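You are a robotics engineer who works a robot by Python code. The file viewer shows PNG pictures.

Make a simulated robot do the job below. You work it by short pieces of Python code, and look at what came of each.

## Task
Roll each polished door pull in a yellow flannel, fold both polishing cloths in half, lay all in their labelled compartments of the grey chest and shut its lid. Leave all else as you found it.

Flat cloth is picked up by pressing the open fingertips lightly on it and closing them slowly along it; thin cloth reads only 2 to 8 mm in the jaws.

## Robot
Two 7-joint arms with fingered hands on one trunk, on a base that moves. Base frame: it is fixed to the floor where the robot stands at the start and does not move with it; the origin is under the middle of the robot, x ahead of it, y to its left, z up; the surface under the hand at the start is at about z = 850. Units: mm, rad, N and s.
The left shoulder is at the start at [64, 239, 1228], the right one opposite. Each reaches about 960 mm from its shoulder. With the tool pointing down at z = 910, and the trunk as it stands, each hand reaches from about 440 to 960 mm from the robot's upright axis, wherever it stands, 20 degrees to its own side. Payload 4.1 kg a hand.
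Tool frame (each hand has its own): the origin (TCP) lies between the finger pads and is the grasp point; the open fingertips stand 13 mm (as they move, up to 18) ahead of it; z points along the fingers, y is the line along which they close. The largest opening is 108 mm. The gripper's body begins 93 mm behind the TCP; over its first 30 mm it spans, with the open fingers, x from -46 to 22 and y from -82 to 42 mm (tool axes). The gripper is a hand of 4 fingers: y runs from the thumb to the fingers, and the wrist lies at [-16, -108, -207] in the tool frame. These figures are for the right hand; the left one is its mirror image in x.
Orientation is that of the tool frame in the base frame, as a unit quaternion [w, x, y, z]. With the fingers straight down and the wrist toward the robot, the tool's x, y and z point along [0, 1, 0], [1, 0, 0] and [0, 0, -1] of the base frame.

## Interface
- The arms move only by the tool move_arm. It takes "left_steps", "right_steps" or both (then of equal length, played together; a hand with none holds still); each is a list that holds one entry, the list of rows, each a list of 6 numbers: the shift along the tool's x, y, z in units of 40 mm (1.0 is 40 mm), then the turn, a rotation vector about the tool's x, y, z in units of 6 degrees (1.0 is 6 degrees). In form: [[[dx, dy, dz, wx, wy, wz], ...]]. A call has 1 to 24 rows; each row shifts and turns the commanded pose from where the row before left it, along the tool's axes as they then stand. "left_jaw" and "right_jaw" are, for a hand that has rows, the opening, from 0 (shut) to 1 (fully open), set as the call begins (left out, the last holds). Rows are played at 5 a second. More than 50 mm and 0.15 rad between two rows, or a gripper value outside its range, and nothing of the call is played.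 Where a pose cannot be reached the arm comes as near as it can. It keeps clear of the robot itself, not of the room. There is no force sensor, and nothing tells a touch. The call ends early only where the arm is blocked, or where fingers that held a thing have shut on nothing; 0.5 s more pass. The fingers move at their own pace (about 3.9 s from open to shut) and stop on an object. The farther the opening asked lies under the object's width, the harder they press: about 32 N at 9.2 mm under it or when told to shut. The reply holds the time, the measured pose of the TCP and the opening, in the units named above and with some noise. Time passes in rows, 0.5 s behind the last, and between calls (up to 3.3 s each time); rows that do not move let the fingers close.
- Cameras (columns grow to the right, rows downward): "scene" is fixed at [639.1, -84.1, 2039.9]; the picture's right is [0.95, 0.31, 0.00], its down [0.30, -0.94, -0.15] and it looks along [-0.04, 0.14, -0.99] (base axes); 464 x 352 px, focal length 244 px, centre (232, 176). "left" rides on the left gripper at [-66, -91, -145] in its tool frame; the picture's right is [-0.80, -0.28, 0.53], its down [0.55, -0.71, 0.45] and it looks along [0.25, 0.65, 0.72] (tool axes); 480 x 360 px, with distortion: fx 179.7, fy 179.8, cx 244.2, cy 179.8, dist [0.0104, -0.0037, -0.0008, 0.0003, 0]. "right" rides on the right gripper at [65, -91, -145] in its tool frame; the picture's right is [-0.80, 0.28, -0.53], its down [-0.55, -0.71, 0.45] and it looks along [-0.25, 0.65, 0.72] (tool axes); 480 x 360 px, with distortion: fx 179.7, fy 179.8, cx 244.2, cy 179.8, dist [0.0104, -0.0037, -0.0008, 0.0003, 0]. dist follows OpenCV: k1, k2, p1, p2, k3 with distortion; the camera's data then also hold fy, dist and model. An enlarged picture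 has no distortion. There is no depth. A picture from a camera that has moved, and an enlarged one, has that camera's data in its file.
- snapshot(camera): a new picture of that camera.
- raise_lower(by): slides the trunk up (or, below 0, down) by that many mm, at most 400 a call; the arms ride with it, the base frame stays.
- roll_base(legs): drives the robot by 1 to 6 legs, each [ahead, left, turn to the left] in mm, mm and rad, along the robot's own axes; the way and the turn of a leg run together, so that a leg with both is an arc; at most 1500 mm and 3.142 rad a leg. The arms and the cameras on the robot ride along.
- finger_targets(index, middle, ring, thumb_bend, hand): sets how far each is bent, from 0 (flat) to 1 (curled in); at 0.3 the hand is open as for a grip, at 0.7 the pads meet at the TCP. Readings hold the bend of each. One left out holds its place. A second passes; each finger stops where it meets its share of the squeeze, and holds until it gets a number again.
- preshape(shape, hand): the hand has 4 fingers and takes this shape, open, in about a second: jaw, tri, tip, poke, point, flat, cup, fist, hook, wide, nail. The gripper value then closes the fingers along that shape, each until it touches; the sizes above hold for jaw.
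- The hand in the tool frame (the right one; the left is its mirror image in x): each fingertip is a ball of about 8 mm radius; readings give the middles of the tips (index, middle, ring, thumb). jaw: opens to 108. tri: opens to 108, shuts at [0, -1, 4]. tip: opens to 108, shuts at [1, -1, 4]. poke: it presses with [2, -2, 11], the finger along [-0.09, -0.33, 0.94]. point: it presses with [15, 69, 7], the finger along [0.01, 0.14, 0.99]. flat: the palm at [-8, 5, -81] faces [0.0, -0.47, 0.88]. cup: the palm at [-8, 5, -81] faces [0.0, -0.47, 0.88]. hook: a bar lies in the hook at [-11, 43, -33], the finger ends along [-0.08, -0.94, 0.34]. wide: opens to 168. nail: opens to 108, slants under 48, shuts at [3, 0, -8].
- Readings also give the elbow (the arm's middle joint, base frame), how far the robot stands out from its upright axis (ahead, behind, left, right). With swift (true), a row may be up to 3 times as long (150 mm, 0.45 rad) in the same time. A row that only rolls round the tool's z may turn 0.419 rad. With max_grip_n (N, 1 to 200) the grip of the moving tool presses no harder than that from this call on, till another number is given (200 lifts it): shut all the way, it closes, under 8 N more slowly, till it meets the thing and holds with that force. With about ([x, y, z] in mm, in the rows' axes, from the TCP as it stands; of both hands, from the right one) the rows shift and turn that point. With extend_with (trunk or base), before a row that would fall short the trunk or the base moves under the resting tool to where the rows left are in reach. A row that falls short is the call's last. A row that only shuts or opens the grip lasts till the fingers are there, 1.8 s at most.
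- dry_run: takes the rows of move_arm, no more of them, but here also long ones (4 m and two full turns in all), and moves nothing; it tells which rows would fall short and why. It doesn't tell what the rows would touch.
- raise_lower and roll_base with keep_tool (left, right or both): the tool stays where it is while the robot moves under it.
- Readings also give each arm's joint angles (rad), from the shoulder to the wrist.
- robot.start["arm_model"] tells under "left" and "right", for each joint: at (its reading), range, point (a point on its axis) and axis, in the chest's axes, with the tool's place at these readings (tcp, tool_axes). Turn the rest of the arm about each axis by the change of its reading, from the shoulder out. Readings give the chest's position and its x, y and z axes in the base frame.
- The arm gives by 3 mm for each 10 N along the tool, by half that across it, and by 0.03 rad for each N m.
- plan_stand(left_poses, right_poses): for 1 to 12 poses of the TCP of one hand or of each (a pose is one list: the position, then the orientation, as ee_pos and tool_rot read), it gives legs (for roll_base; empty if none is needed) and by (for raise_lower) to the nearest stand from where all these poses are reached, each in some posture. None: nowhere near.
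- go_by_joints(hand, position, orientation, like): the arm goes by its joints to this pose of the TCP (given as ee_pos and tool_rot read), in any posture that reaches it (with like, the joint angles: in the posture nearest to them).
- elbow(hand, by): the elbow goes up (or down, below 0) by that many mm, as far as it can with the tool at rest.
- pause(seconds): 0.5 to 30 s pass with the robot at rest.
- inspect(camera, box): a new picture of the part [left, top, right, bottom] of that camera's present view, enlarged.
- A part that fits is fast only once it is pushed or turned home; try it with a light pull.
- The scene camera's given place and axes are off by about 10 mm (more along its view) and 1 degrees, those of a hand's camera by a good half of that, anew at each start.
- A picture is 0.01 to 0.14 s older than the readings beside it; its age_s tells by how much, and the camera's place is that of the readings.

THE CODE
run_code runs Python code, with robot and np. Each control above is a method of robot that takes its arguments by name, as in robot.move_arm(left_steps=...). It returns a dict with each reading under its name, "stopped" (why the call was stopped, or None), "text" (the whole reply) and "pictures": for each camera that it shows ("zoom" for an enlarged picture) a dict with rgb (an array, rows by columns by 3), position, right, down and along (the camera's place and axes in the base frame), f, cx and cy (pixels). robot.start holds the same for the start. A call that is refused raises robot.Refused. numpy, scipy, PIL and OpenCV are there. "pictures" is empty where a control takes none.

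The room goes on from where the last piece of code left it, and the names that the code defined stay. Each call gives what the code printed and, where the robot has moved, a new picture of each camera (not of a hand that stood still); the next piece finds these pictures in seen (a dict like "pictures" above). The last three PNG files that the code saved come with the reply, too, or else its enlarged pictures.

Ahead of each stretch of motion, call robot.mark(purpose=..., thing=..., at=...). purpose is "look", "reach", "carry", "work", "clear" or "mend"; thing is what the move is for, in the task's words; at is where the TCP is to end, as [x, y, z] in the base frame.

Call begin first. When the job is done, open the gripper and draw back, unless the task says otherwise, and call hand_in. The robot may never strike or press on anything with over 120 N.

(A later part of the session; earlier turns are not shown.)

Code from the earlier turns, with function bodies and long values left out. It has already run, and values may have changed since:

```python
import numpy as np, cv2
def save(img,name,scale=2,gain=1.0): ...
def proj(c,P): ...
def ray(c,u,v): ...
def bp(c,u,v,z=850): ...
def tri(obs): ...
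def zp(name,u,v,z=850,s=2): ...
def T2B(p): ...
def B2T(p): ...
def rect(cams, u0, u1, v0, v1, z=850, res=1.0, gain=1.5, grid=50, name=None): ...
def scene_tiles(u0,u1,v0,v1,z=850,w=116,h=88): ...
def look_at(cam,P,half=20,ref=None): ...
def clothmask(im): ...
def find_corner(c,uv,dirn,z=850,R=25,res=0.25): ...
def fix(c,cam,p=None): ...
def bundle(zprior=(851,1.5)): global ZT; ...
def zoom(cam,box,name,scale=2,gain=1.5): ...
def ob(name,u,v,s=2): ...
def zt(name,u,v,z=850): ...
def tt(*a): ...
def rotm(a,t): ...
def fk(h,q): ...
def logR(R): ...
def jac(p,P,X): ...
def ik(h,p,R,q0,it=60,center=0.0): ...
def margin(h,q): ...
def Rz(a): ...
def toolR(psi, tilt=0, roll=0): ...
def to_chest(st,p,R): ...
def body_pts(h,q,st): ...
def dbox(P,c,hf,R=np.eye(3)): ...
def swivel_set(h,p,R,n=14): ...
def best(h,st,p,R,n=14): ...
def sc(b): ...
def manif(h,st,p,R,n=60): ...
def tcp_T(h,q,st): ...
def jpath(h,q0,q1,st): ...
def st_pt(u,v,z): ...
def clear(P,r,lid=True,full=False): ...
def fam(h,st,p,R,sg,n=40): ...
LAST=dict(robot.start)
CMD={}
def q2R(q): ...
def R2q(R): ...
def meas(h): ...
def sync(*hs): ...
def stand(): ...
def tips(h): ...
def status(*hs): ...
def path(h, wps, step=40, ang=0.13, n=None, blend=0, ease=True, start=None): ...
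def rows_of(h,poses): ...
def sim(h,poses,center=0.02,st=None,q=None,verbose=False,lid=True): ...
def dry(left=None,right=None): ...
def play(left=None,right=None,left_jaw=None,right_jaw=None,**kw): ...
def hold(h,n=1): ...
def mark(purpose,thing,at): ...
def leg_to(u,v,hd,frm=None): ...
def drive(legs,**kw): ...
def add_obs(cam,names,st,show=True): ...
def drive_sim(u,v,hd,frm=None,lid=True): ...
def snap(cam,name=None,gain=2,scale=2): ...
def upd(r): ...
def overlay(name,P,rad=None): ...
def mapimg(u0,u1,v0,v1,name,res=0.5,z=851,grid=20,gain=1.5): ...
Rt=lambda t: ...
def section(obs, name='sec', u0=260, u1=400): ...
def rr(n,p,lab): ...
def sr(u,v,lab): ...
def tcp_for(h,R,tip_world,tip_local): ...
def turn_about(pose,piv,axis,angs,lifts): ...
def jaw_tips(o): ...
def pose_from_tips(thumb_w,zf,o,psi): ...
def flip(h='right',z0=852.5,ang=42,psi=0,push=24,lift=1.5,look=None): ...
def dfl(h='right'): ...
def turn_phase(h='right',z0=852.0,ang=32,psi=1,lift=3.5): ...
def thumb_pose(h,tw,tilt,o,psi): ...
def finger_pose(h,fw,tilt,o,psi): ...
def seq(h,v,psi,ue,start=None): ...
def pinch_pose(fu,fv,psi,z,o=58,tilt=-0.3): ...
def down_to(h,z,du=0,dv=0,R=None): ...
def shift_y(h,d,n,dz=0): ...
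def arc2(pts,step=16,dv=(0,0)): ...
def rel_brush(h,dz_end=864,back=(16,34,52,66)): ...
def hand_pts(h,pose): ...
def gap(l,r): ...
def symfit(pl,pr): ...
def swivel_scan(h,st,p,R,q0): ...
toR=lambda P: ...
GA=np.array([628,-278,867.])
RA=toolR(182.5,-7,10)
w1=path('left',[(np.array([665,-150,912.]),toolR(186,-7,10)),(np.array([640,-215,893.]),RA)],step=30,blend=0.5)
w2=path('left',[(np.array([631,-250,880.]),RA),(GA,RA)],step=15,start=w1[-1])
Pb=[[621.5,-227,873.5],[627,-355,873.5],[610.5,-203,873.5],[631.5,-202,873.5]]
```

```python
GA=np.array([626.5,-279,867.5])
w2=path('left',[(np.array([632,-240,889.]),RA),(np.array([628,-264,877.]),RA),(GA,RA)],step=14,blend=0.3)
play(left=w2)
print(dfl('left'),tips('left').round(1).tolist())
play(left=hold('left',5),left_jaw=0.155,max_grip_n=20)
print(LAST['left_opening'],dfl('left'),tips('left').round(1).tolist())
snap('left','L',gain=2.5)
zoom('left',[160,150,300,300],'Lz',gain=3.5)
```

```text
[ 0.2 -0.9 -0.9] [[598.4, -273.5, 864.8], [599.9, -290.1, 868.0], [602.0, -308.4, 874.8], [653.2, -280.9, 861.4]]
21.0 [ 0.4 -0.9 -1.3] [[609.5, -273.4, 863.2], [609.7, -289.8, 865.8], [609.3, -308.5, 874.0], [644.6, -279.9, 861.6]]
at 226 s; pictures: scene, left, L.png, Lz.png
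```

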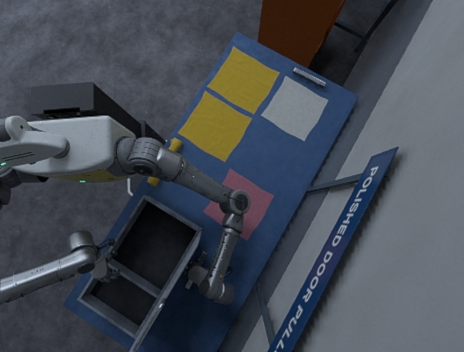

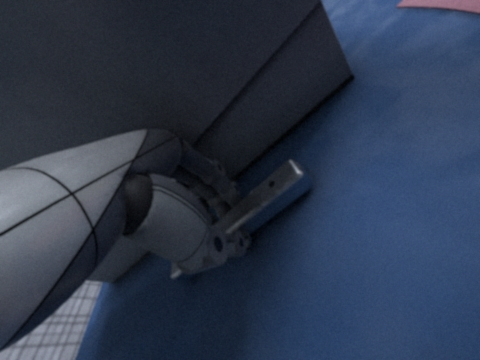

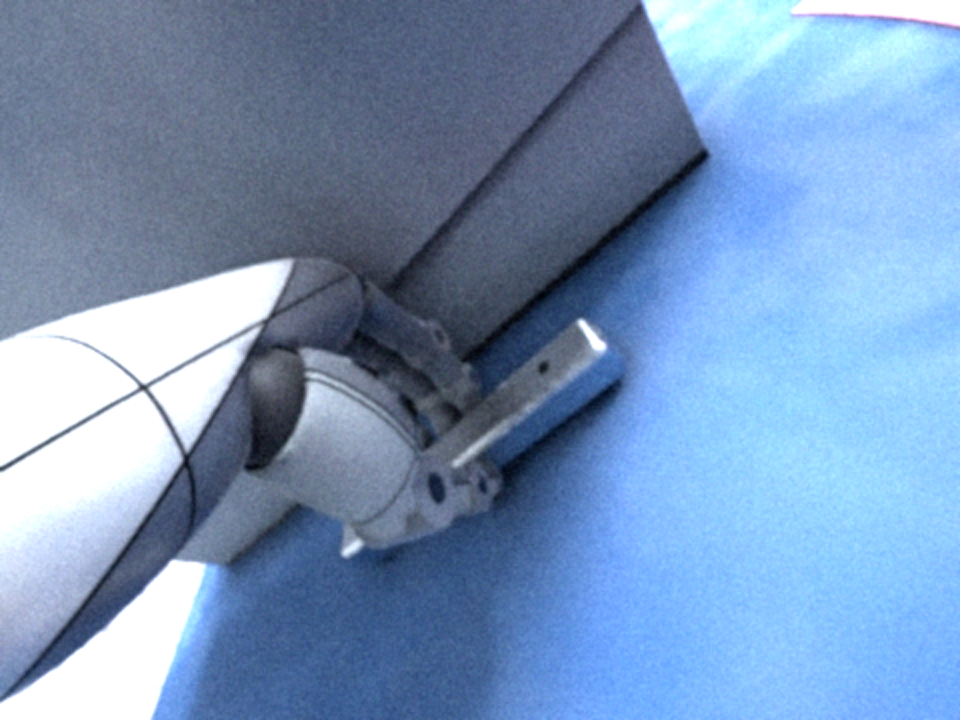

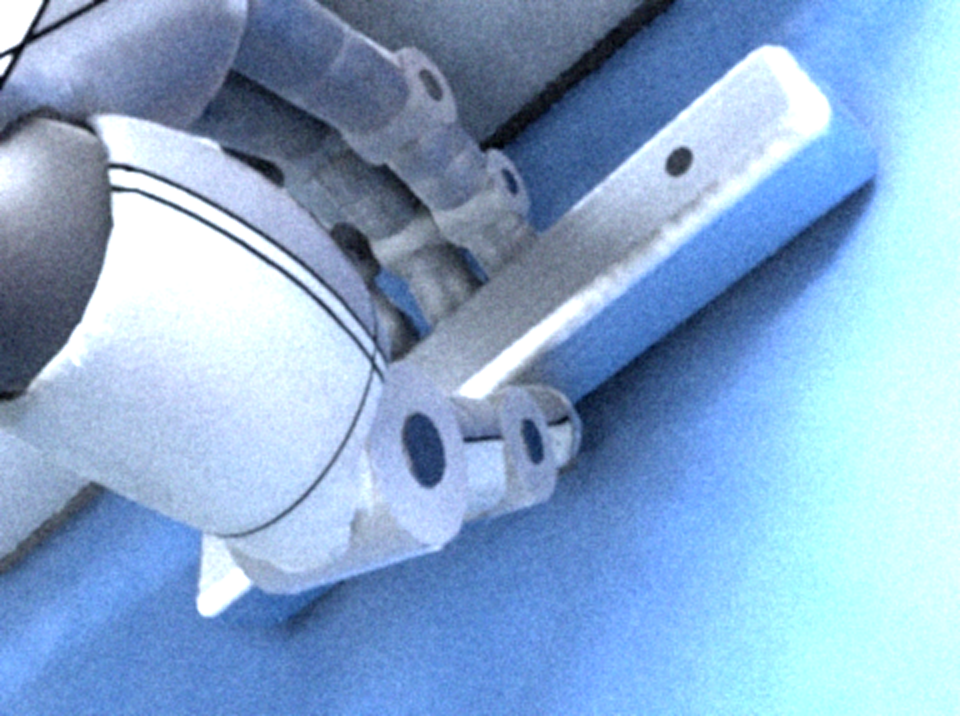

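```python
mark('carry','second door pull',[680,-80,935])
l=path('left',[(GA+[3,0,14],RA),(np.array([645,-240,898.]),RA),(np.array([668,-160,920.]),toolR(188,-7,10)),(np.array([680,-90,935.]),toolR(200,-7,10))],step=28,blend=0.4)
sim('left',l,center=0)
play(left=l)
status('left')
snap('left','L',gain=2.2)
zoom('scene',[210,0,370,120],'S2',gain=2.2)
```

```text
left sim rows 9 err 0.0 min clear 40.0 min margin 0.25 q end [-0.08  1.26  0.2   1.87  2.08 -1.6  -1.57]
t 227.9 stand [  56.4  -23.8  -55.4 1227.4] stopped: None
left [680.3 -91.4 934.2] cmd-meas [-0.3  1.4  0.8] [ 0.1 -0.   0.3] open 20.8 [0.64, 0.63, 0.63, 0.62] q [-0.08  1.25  0.21  1.88  2.07 -1.61 -1.56] elbow [ 596.  254. 1111.] clear 105
at 228 s; pictures: scene, left, L.png, S2.png
```

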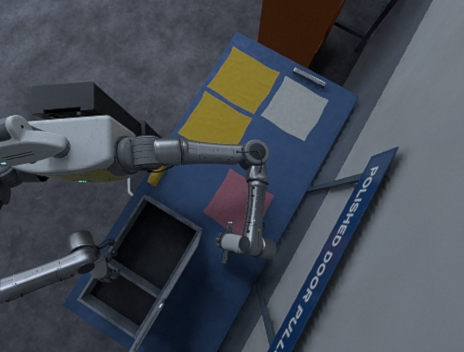

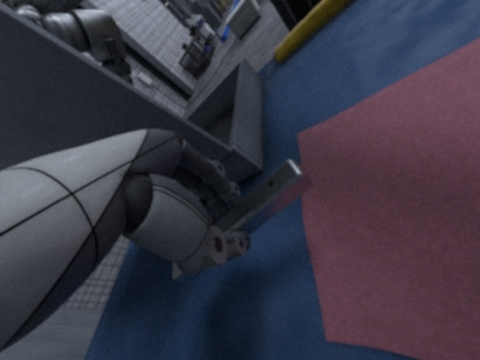

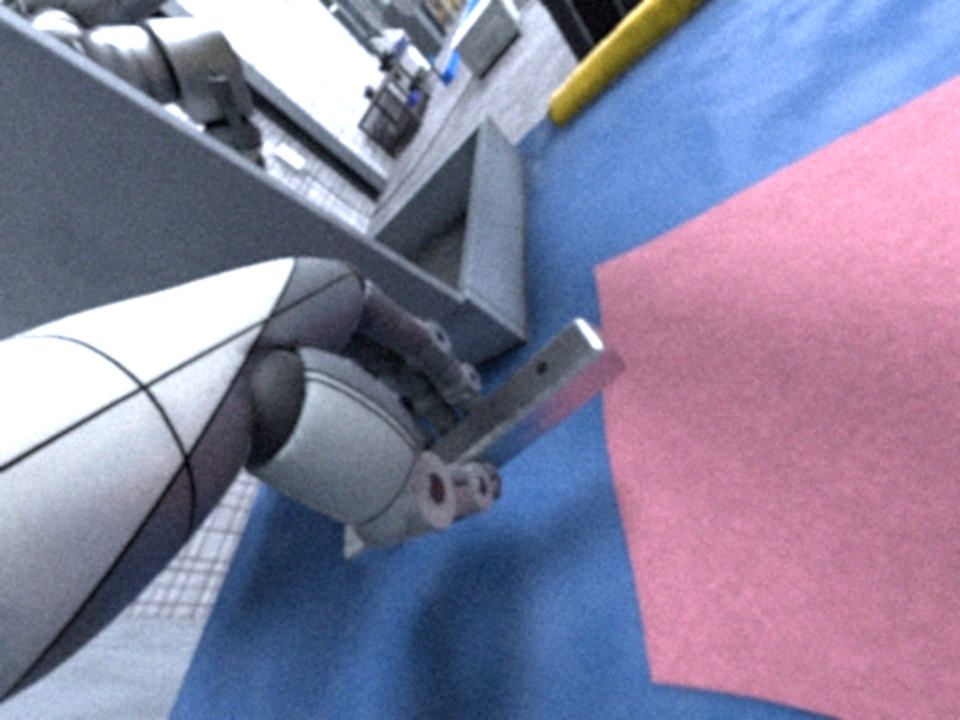

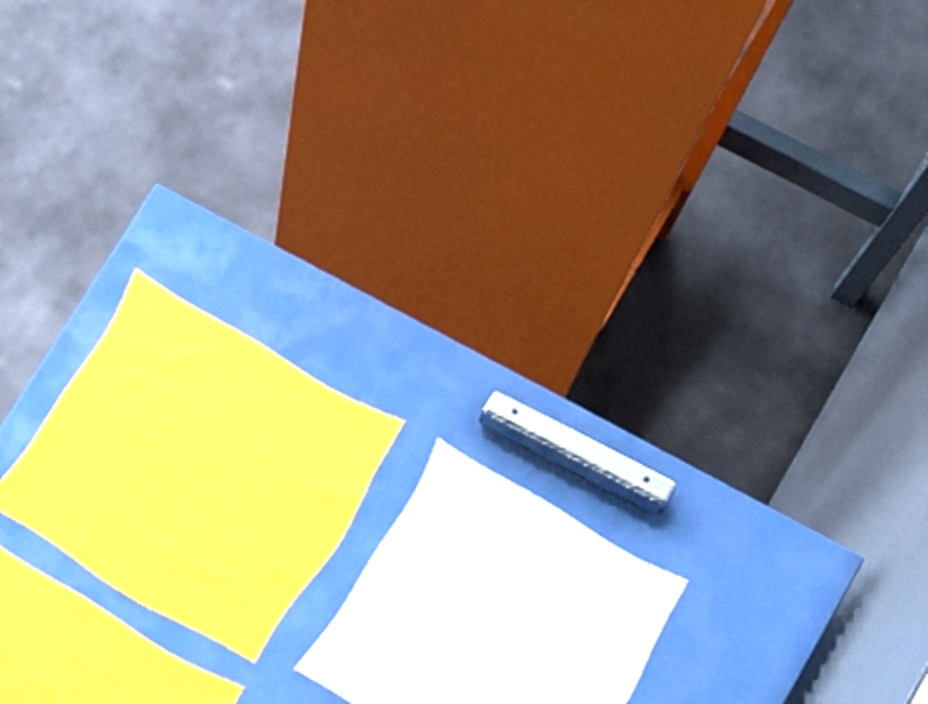

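```python
mapimg(170,530,180,530,'m')
def roll_seq(h,vc,psi,sep=80):
    s=1 if h=='left' else -1; R=toolR(psi,-0.3); v=vc+s*sep
    return [(np.array(p,float),R) for p in [(246,v,900),(246,v,859),(300,v,905),(400,v,865),(450,v,900),(450,v,859),(350,v,910),(230,v,865),(230,v,905)]]
for S in [(-250,280,0),(-250,350,0),(-290,300,0)]:
    st=(S[0],S[1],np.radians(S[2]),1227); print(S)
    p0=tcp_T('left',np.array(LAST['left_joint angles']),st)[:2]; p1=tcp_T('right',np.array(LAST['right_joint angles']),st)[:2]
    pl=path('left',[(np.array([312,342,915.]),toolR(-1.5,-7,10)),(np.array([312,342,869.]),None)],start=p0)
    q=sim('left',pl,st=st,center=0)
    sim('left',path('left',roll_seq('left',353,-10),start=pl[-1]),st=st,q=q,center=0)
    sim('right',path('right',roll_seq('right',353,7),start=p1),st=st,center=0)
```

```text
(-250, 280, 0)
left sim rows 17 err 0.0 min clear 76.0 min margin 0.05 q end [ 0.45  0.23 -0.86  1.99 -0.22 -1.75  0.85]
left sim rows 19 err 0.0 min clear 63.0 min margin 0.08 q end [ 0.26  0.44 -0.6   2.43  0.16 -1.81  0.69]
right sim rows 19 err 0.0 min clear 136.0 min margin 0.39 q end [ 1.77  0.53 -1.86  2.09 -2.3   1.2  -1.07]
(-250, 350, 0)
left sim rows 17 err 0.0 min clear 69.0 min margin 0.04 q end [ 0.52  0.1  -0.93  1.86 -0.26 -1.78  0.91]
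left sim rows 19 err 0.0 min clear 55.0 min margin 0.13 q end [ 0.33  0.28 -0.73  2.35  0.03 -1.88  0.73]
right sim rows 19 err 0.0 min clear 139.0 min margin 0.31 q end [ 1.75  0.71 -1.93  2.21 -2.4   1.15 -1.09]
(-290, 300, 0)
left sim rows 17 err 0.0 min clear 88.0 min margin 0.11 q end [ 0.54  0.2  -0.84  1.85 -0.18 -1.69  0.87]
left sim rows 19 err 0.0 min clear 75.0 min margin 0.21 q end [ 0.35  0.4  -0.6   2.3   0.18 -1.78  0.69]
right sim rows 19 err 0.0 min clear 141.0 min margin 0.4 q end [ 1.77  0.6  -1.9   2.01 -2.3   1.09 -1.17]
at 228 s; pictures: m.png
```

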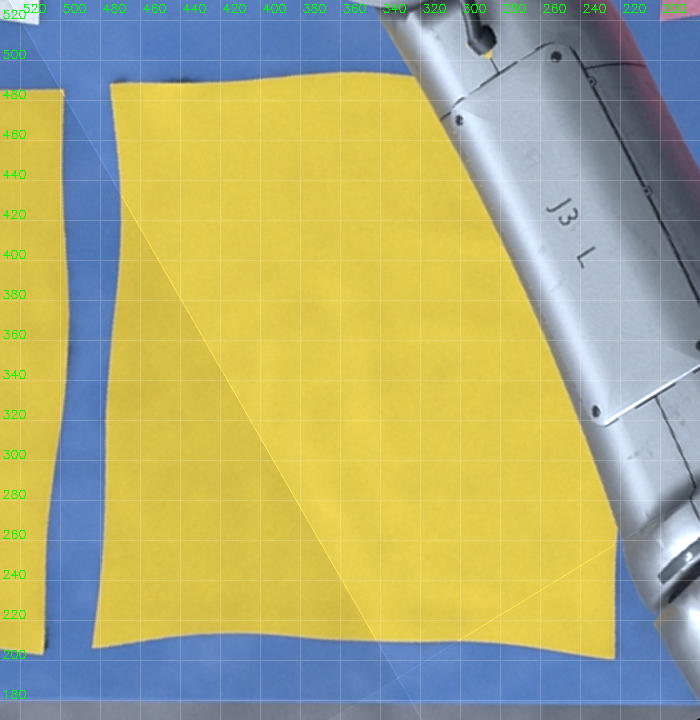

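```python
drive_sim(-275,300,0)
mark('carry','second door pull to its yellow flannel',[320,338,869])
drive([leg_to(-275,300,0)])
status()
RP=toolR(-1.0,-7,10); PP=np.array([320,338,869.])
l=path('left',[(np.array([290,440,925.]),toolR(-25,-7,10)),(PP+[0,0,22],RP)],step=42,ang=0.135,blend=0.8)
sim('left',l,center=0)
# right hand: from where it rode to above the near edge
PRn=pinch_pose(210+5+75,275,6,900)
r=path('right',[(np.array([240,215,935.]),toolR(6,-0.3))],n=len(l))
print(gap(l,r)); sim('right',r,center=0)
snap('right','R',gain=2)
```

```text
[105, 177, [679.0, -91.0], [319.0, -407.0]]
[97, 177, [642.0, 118.0], [349.0, -261.0]]
[179, 180, [565.0, 316.0], [351.0, -112.0]]
[179, 232, [452.0, 496.0], [324.0, 34.0]]
[186, 250, [306.0, 651.0], [270.0, 173.0]]
[203, 258, [133.0, 774.0], [189.0, 299.0]]
t 231.4 stand [-2.6960e+02  3.0390e+02 -5.0000e-01  1.2274e+03] stopped: None
left [143.9 776.5 934.6] cmd-meas [0. 0. 0.] [0. 0. 0.] open 20.8 [0.63, 0.63, 0.63, 0.62] q [-0.08  1.25  0.21  1.89  2.07 -1.61 -1.56] elbow [-188.  906. 1112.] clear 203
right [196.3 299.7 975.1] cmd-meas [0. 0. 0.] [0. 0. 0.] open 49.4 [0.51, 0.51, 0.51, 0.51] q [ 1.87  0.58 -1.74  2.14 -2.1   1.32 -1.04] elbow [ 177.   26. 1376.] clear 257
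left sim rows 15 err 0.0 min clear 77.0 min margin 0.11 q end [ 0.55  0.18 -0.84  1.91 -0.19 -1.78  0.87]
[337. 315. 293. 273. 254. 237. 222. 204. 170. 128.  89.  57.  40.   9.
  -9.]
right sim rows 15 err 0.0 min clear 207.0 min margin 0.36 q end [ 1.78  0.8  -1.89  2.15 -2.3   1.09 -1.24]
at 231 s; pictures: scene, right, left, R.png
```

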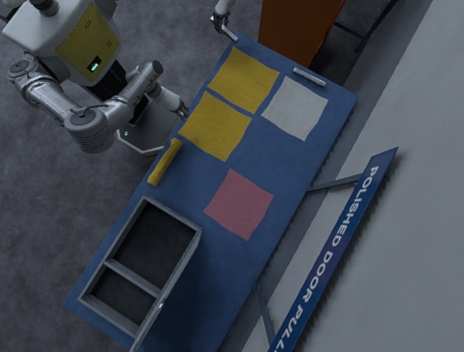

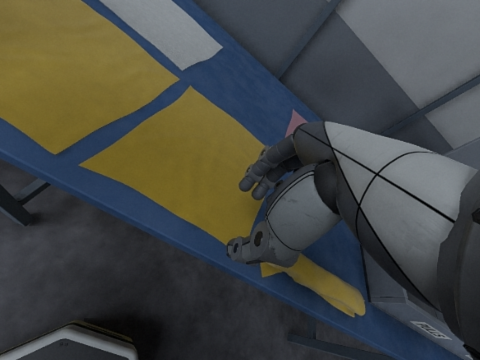

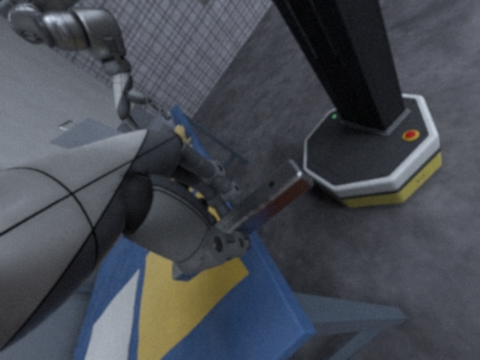

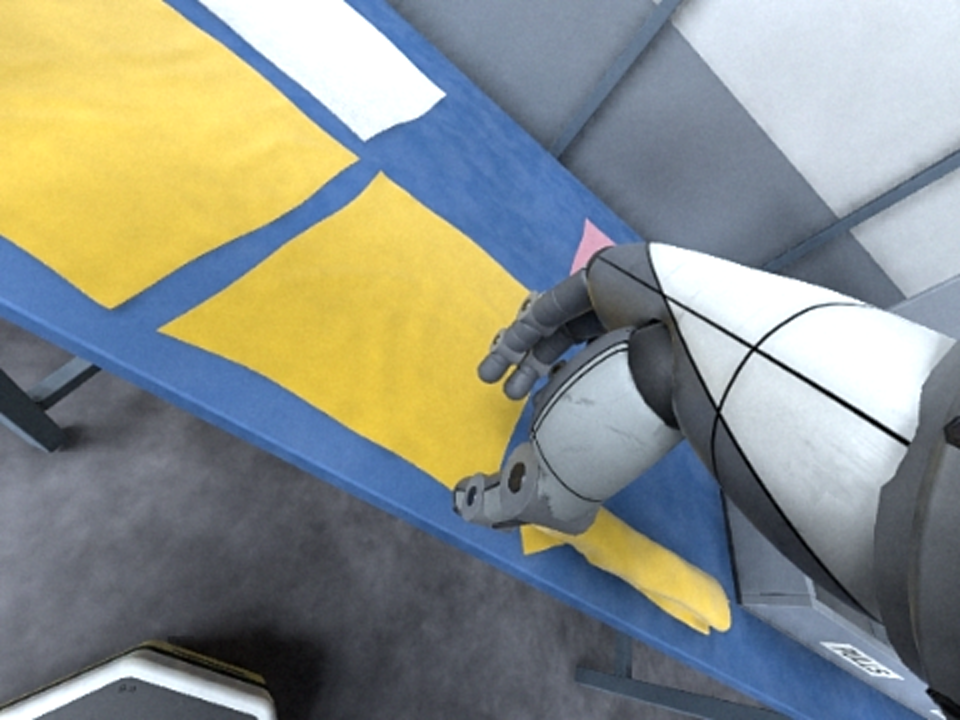

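```python
PP=np.array([321,338,868.8])
l=path('left',[(np.array([290,440,925.]),toolR(-25,-7,10)),(PP+[0,0,20],RP)],step=42,ang=0.135,blend=0.8)
l+=path('left',[(PP+[0,0,6],RP),(PP,RP)],n=3,start=l[-1],ease=False)
r=path('right',[(np.array([235,125,945.]),toolR(6,-0.3))],n=12)
print(gap(l,r))
play(left=l,right=r,right_jaw=0.54)
status()
snap('right','R',gain=1.6)
mapimg(170,530,180,530,'m',z=860)
```

```text
[342. 329. 316. 305. 295. 286. 278. 271. 254. 221. 190. 154. 117.  93.
  79.  81.  83.  84.]
t 236.2 stand [-2.6890e+02  3.0030e+02 -5.0000e-01  1.2269e+03] stopped: None
left [321.4 338.2 869.1] cmd-meas [-0.4 -0.2 -0.3] [0.1 0.1 0.2] open 21.2 [0.64, 0.63, 0.63, 0.62] q [ 0.5   0.17 -0.83  1.88 -0.23 -1.72  0.84] elbow [ 10. 561. 903.] clear 77
right [234.4 125.3 945.2] cmd-meas [ 0.6 -0.3 -0.2] [-0.   0.   0.1] open 57.1 [0.48, 0.49, 0.48, 0.49] q [ 1.79  1.06 -1.96  2.26 -2.36  0.99 -1.34] elbow [ 106. -151. 1375.] clear 221
Traceback (most recent call last):
  File "code112", line 10, in <module>
    mapimg(170,530,180,530,'m',z=860)
    ~~~~~~^^^^^^^^^^^^^^^^^^^^^^^^^^^
  File "code39", line 7, in mapimg
    cams=[fix(c,'scene') for c in scene_tiles(u0,u1,v0,v1,w=w,h=h)]
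                                  ~~~~~~~~~~~^^^^^^^^^^^^^^^^^^^^^
  File "code4", line 35, in scene_tiles
    q=proj(S,np.array([T2B([a,b,z]) for a in (u0,u1) for b in (v0,v1)]))
  File "code3", line 3, in proj
    P=np.asarray(P,float); d=P-c['position']
                               ~^^^^^^^^^^^^
TypeError: tuple indices must be integers or slices, not str
at 236 s; pictures: scene, right, left, R.png
```

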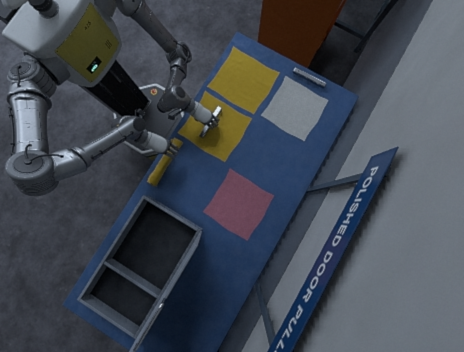

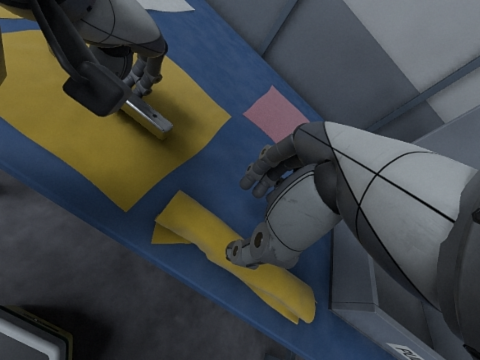

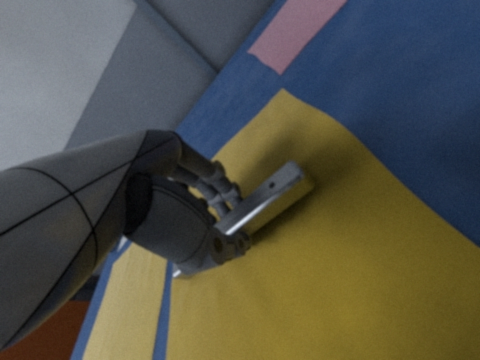

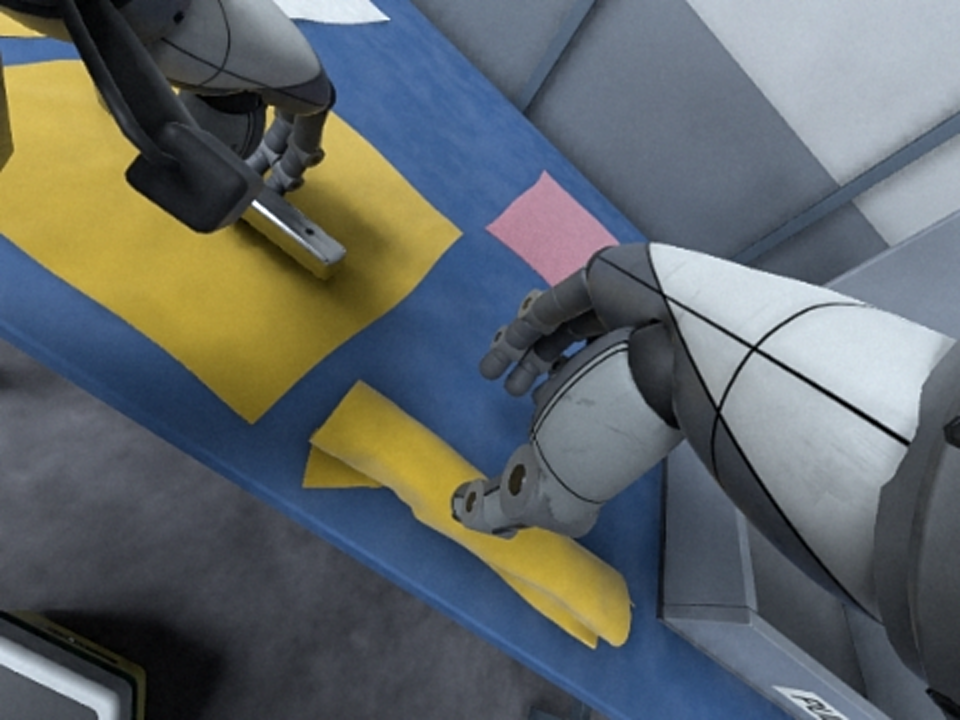

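```python
S=fix(robot.snapshot(camera='scene')['pictures']['scene'],'scene')
mapimg(170,530,180,530,'m',z=873)
```

```text
at 236 s; pictures: m.png
```

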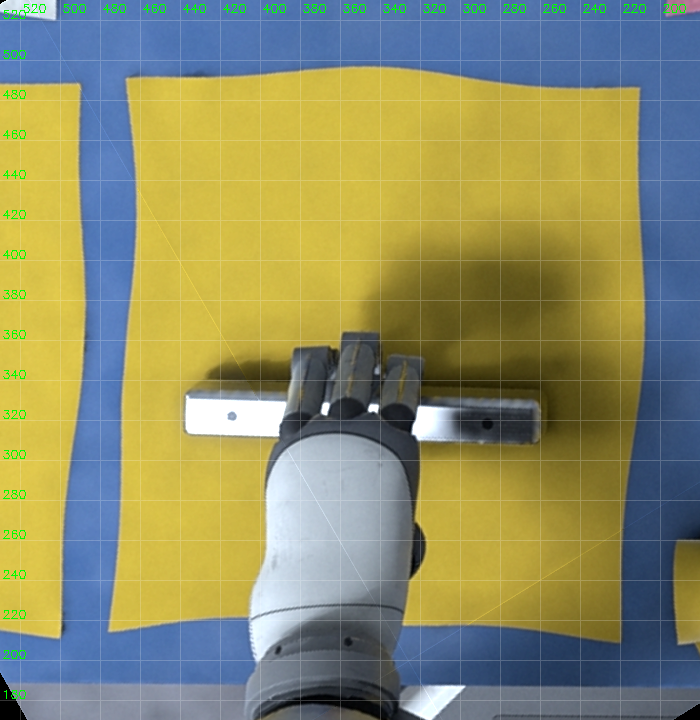

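```python
def thumb_pinch(tu,tv,psi,z,o=57,tilt=-0.3):
    f=Rz(np.radians(psi))@np.array([1.,0,0]); return np.array([tu,tv,z])+f*(o/2+9),toolR(psi,tilt)
PL=thumb_pinch(217,433,-11,880); PR=thumb_pinch(213,265,8,880)
mark('reach','near edge of the second yellow flannel',np.r_[PL[0][:2],859])
l=hold('left',2)+path('left',[(CMD['left'][0]+[0,0,32],None),(PL[0]+[28,-25,24],PL[1]),PL],step=22,blend=0.5)
r=hold('right',4)+path('right',[(PR[0]+[-3,-45,32],PR[1]),PR],n=len(l)-4,blend=0.5)
print(gap(l,r)); sim('left',l,center=0); sim('right',r,center=0)
print([p.round().tolist() for p,_ in r])
```

```text
[84. 84. 82. 79. 76. 63. 54. 40. 22. 14.]
left sim rows 10 err 0.001 min clear 76.0 min margin 0.22 q end [ 0.29  0.34 -0.59  2.25  0.12 -1.72  0.62]
right sim rows 10 err 0.0 min clear 152.0 min margin 0.27 q end [ 1.67  0.6  -1.85  1.99 -2.37  1.12 -1.22]
[[235.0, 125.0, 945.0], [235.0, 125.0, 945.0], [235.0, 125.0, 945.0], [235.0, 125.0, 945.0], [237.0, 140.0, 940.0], [241.0, 171.0, 930.0], [244.0, 201.0, 920.0], [247.0, 230.0, 907.0], [249.0, 257.0, 889.0], [250.0, 270.0, 880.0]]
at 236 s; pictures: none, as the robot has not moved
```

```python
play(left=l,right=r,left_jaw=0.54)
status()
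def show_tips(g=2.0,z=852):
    snap('left','L',gain=g); snap('right','R',gain=g)
    Pq=[np.r_[t[:2],z] for h in('left','right') for t in tips(h)]
    print(np.round(Pq,1)[:,:2].tolist()); overlay('L',Pq); overlay('R',Pq)
show_tips()
mapimg(170,400,180,530,'m',z=851)
```

```text
t 240.6 stand [-2.6930e+02  3.0170e+02 -5.0000e-01  1.2277e+03] stopped: None
left [254.1 426.3 880.1] cmd-meas [-0.3 -0.5 -0.1] [-0.1  0.2  0. ] open 56.9 [0.49, 0.49, 0.48, 0.48] q [ 0.32  0.4  -0.64  2.27  0.14 -1.7   0.7 ] elbow [-49. 663. 896.] clear 127
right [249.8 270.  880.8] cmd-meas [ 0.3  0.2 -0.8] [-0.1 -0.1  0. ] open 57.3 [0.48, 0.49, 0.48, 0.49] q [ 1.67  0.61 -1.85  2.01 -2.37  1.12 -1.21] elbow [ 188.  -12. 1305.] clear 156
[[289.1, 410.7], [291.1, 429.2], [295.9, 446.1], [219.3, 436.6], [283.9, 284.1], [288.2, 265.5], [290.1, 248.6], [214.6, 261.4]]
at 241 s; pictures: scene, right, left, L.png, R.png, m.png
```

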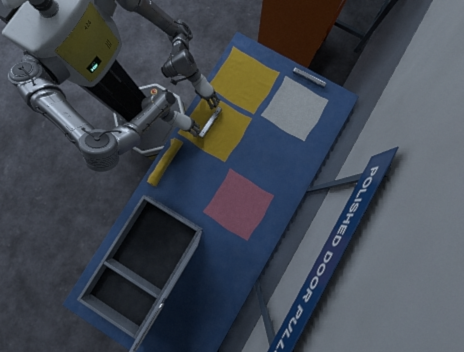

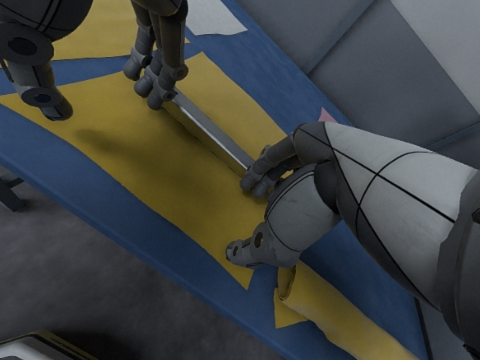

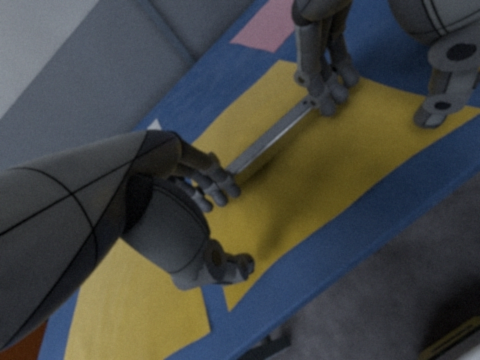

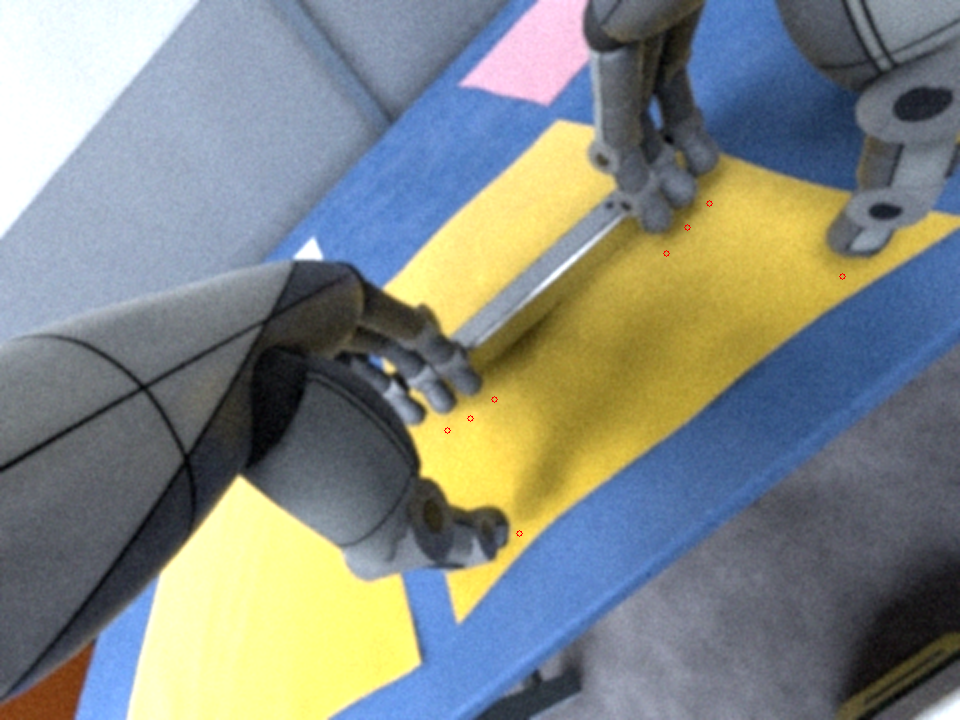

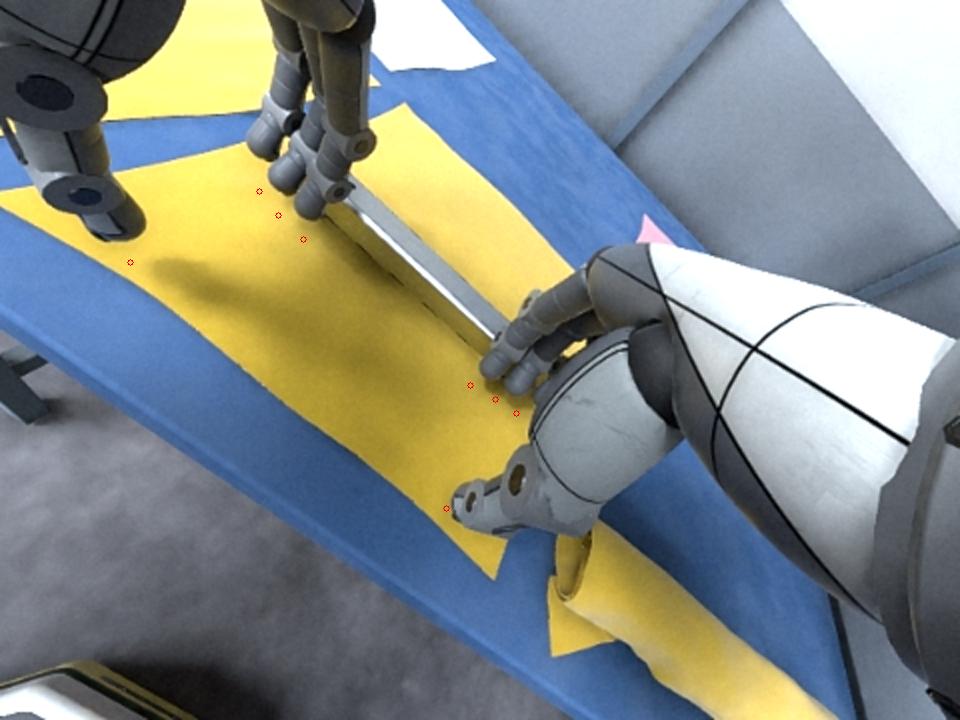

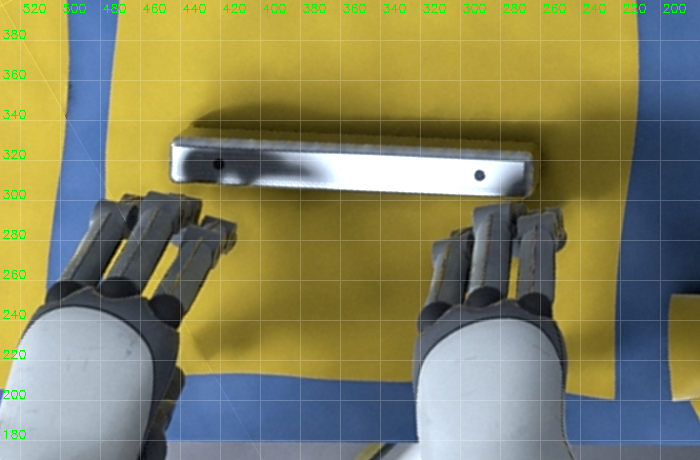

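```python
play(left=down_to('left',859,du=-1.5),right=down_to('right',859,du=-1.5))
print(dfl('left'),dfl('right'))
for h in('left','right'): print(h,tips(h).round(1).tolist())
mark('work','second yellow flannel: pinch its near edge',CMD['right'][0]+[8,0,0])
play(left=shift_y('left',8,8),right=shift_y('right',8,8),left_jaw=0.14,right_jaw=0.14,max_grip_n=7.5)
print(LAST['left_opening'],LAST['right_opening'],dfl('left'),dfl('right'))
snap('left','L',gain=2.0); snap('right','R',gain=2.0)
```

```text
[-0.   0.4  3.2] [-0.   0.2  4. ]
left [[286.7, 410.5, 858.8], [289.3, 429.2, 858.5], [294.0, 446.1, 863.2], [216.4, 437.5, 859.7]]
right [[284.2, 284.3, 859.3], [285.2, 265.8, 859.0], [288.9, 249.0, 861.4], [211.4, 261.3, 860.2]]
11.3 12.8 [-0.2  0.6  2.5] [ 0.3 -0.1  2.7]
at 244 s; pictures: scene, right, left, L.png, R.png
```

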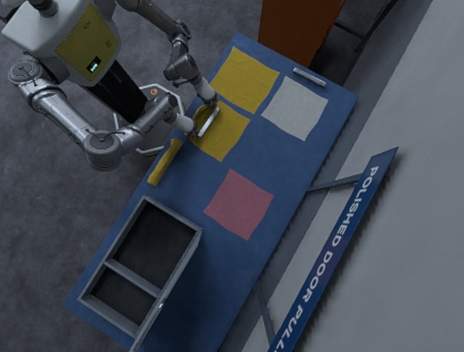

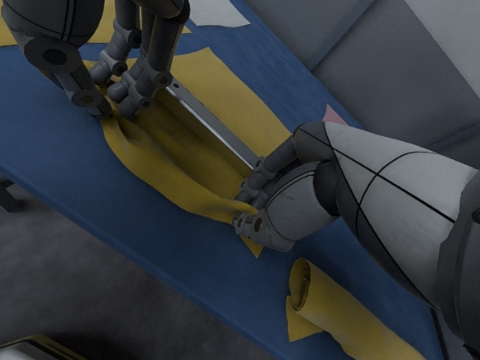

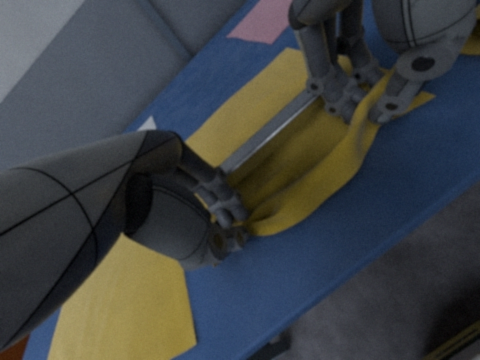

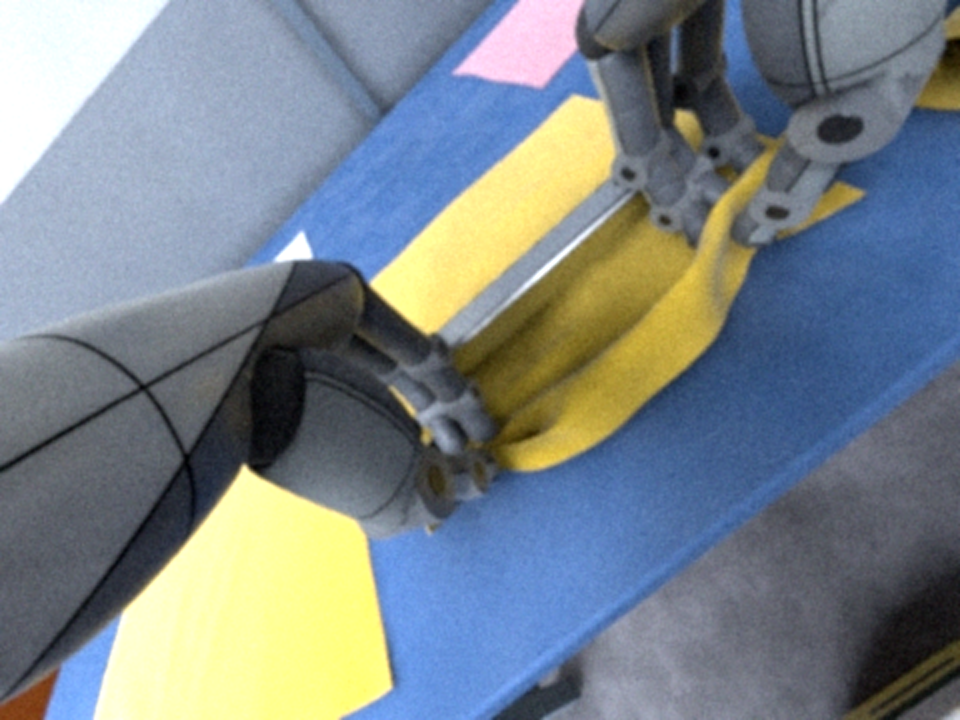

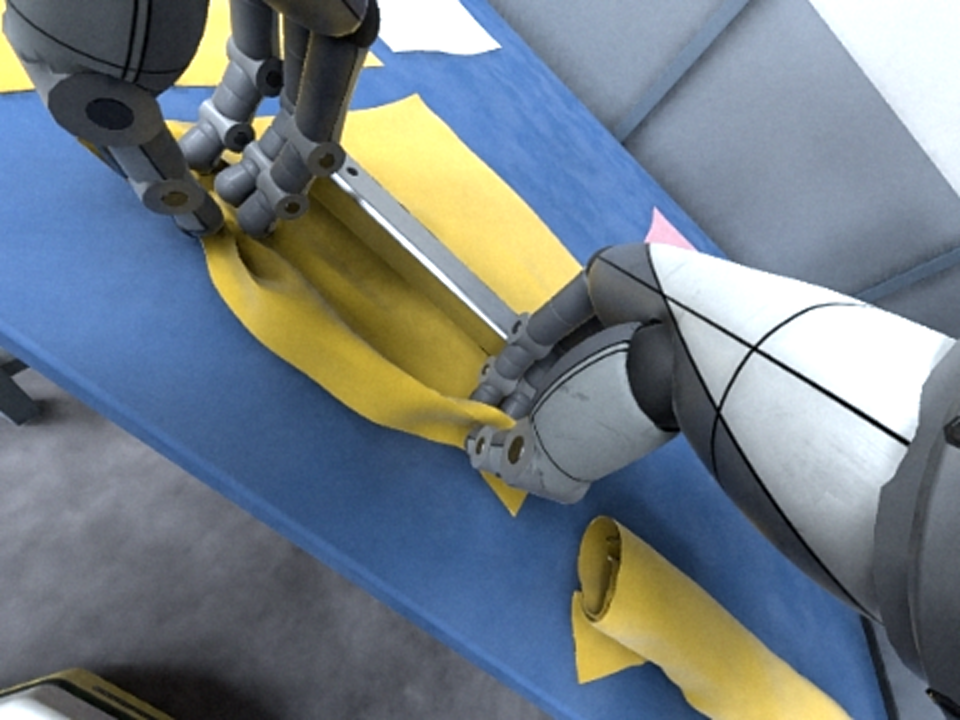

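```python
play(left=hold('left',1),right=hold('right',1),left_jaw=0,right_jaw=0,max_grip_n=15)
print(LAST['left_opening'],LAST['right_opening'],meas('left')[0].round(1),meas('right')[0].round(1))
mapimg(200,520,180,530,'m',z=875)
zoom('right',[260,245,360,345],'Rz',gain=2.5)
```

```text
4.8 8.6 [259.9 425.2 861.5] [256.5 271.1 861.7]
at 245 s; pictures: scene, right, left, m.png, Rz.png
```

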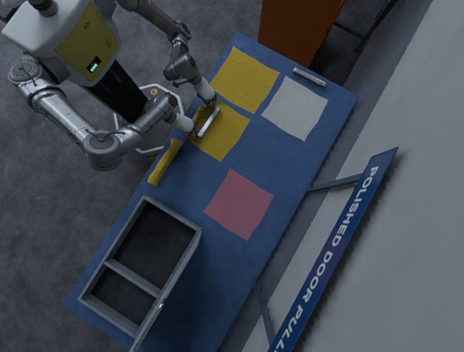

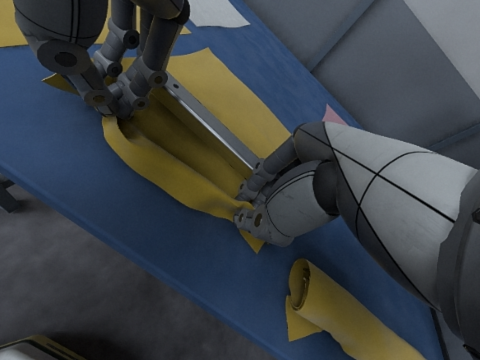

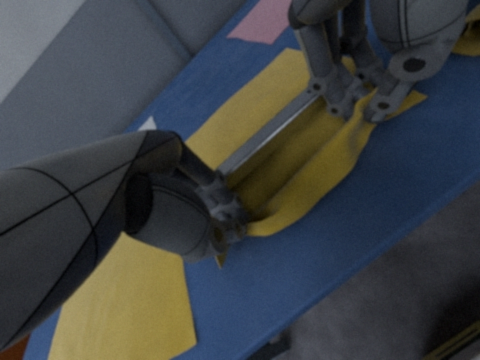

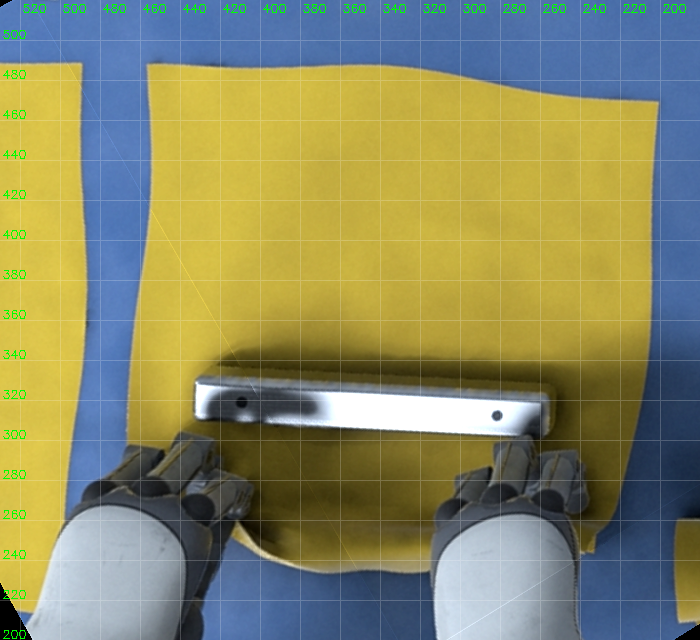

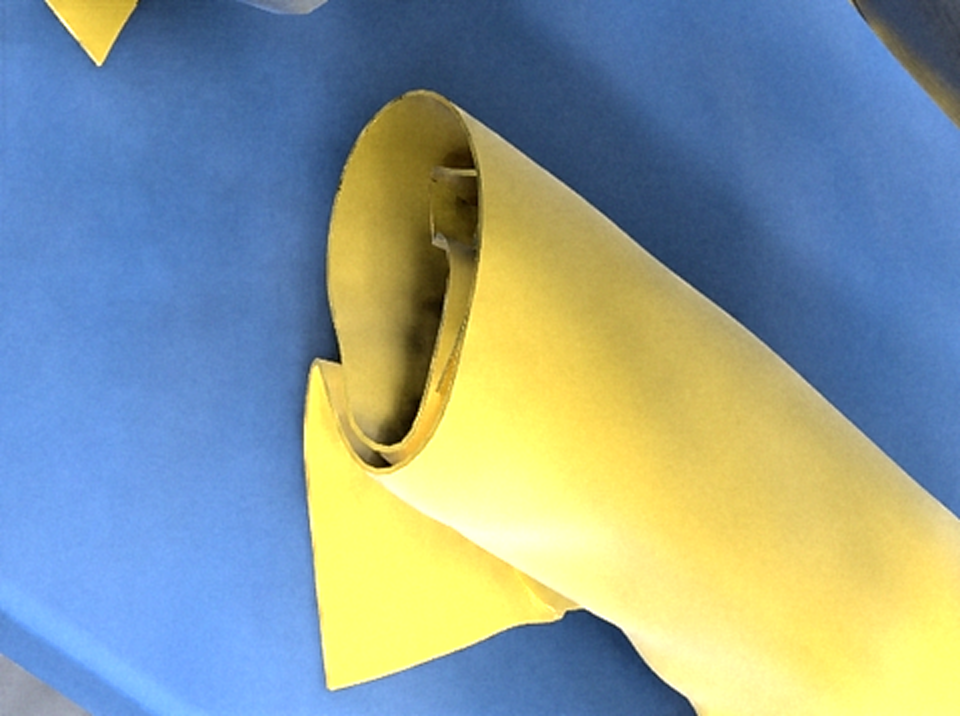

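```python
def arc3(pts,duL=0,step=16):
    r=path('right',[(np.array([u,CMD['right'][0][1],z]),None) for u,z in pts],step=step,blend=0.4)
    l=path('left',[(np.array([u+duL,CMD['left'][0][1],z]),None) for u,z in pts],n=len(r),blend=0.4)
    return l,r
mark('work','second yellow flannel: fold its near edge over the pull',[333,271,892])
l,r=arc3([(262,877),(278,896),(298,903),(318,899),(333,892)],duL=6)
play(left=l,right=r)
print(LAST['left_opening'],LAST['right_opening'],dfl('left'),dfl('right'))
snap('left','L',gain=2.0); snap('right','R',gain=2.0)
mapimg(200,520,180,530,'m',z=875)
```

```text
STOPPED stopped in row 5 (left hand): the held thing left the tool; the commanded pose is now the measured one
0.0 2.3 [0. 0. 0.] [0. 0. 0.]
at 248 s; pictures: scene, right, left, L.png, R.png, m.png
```

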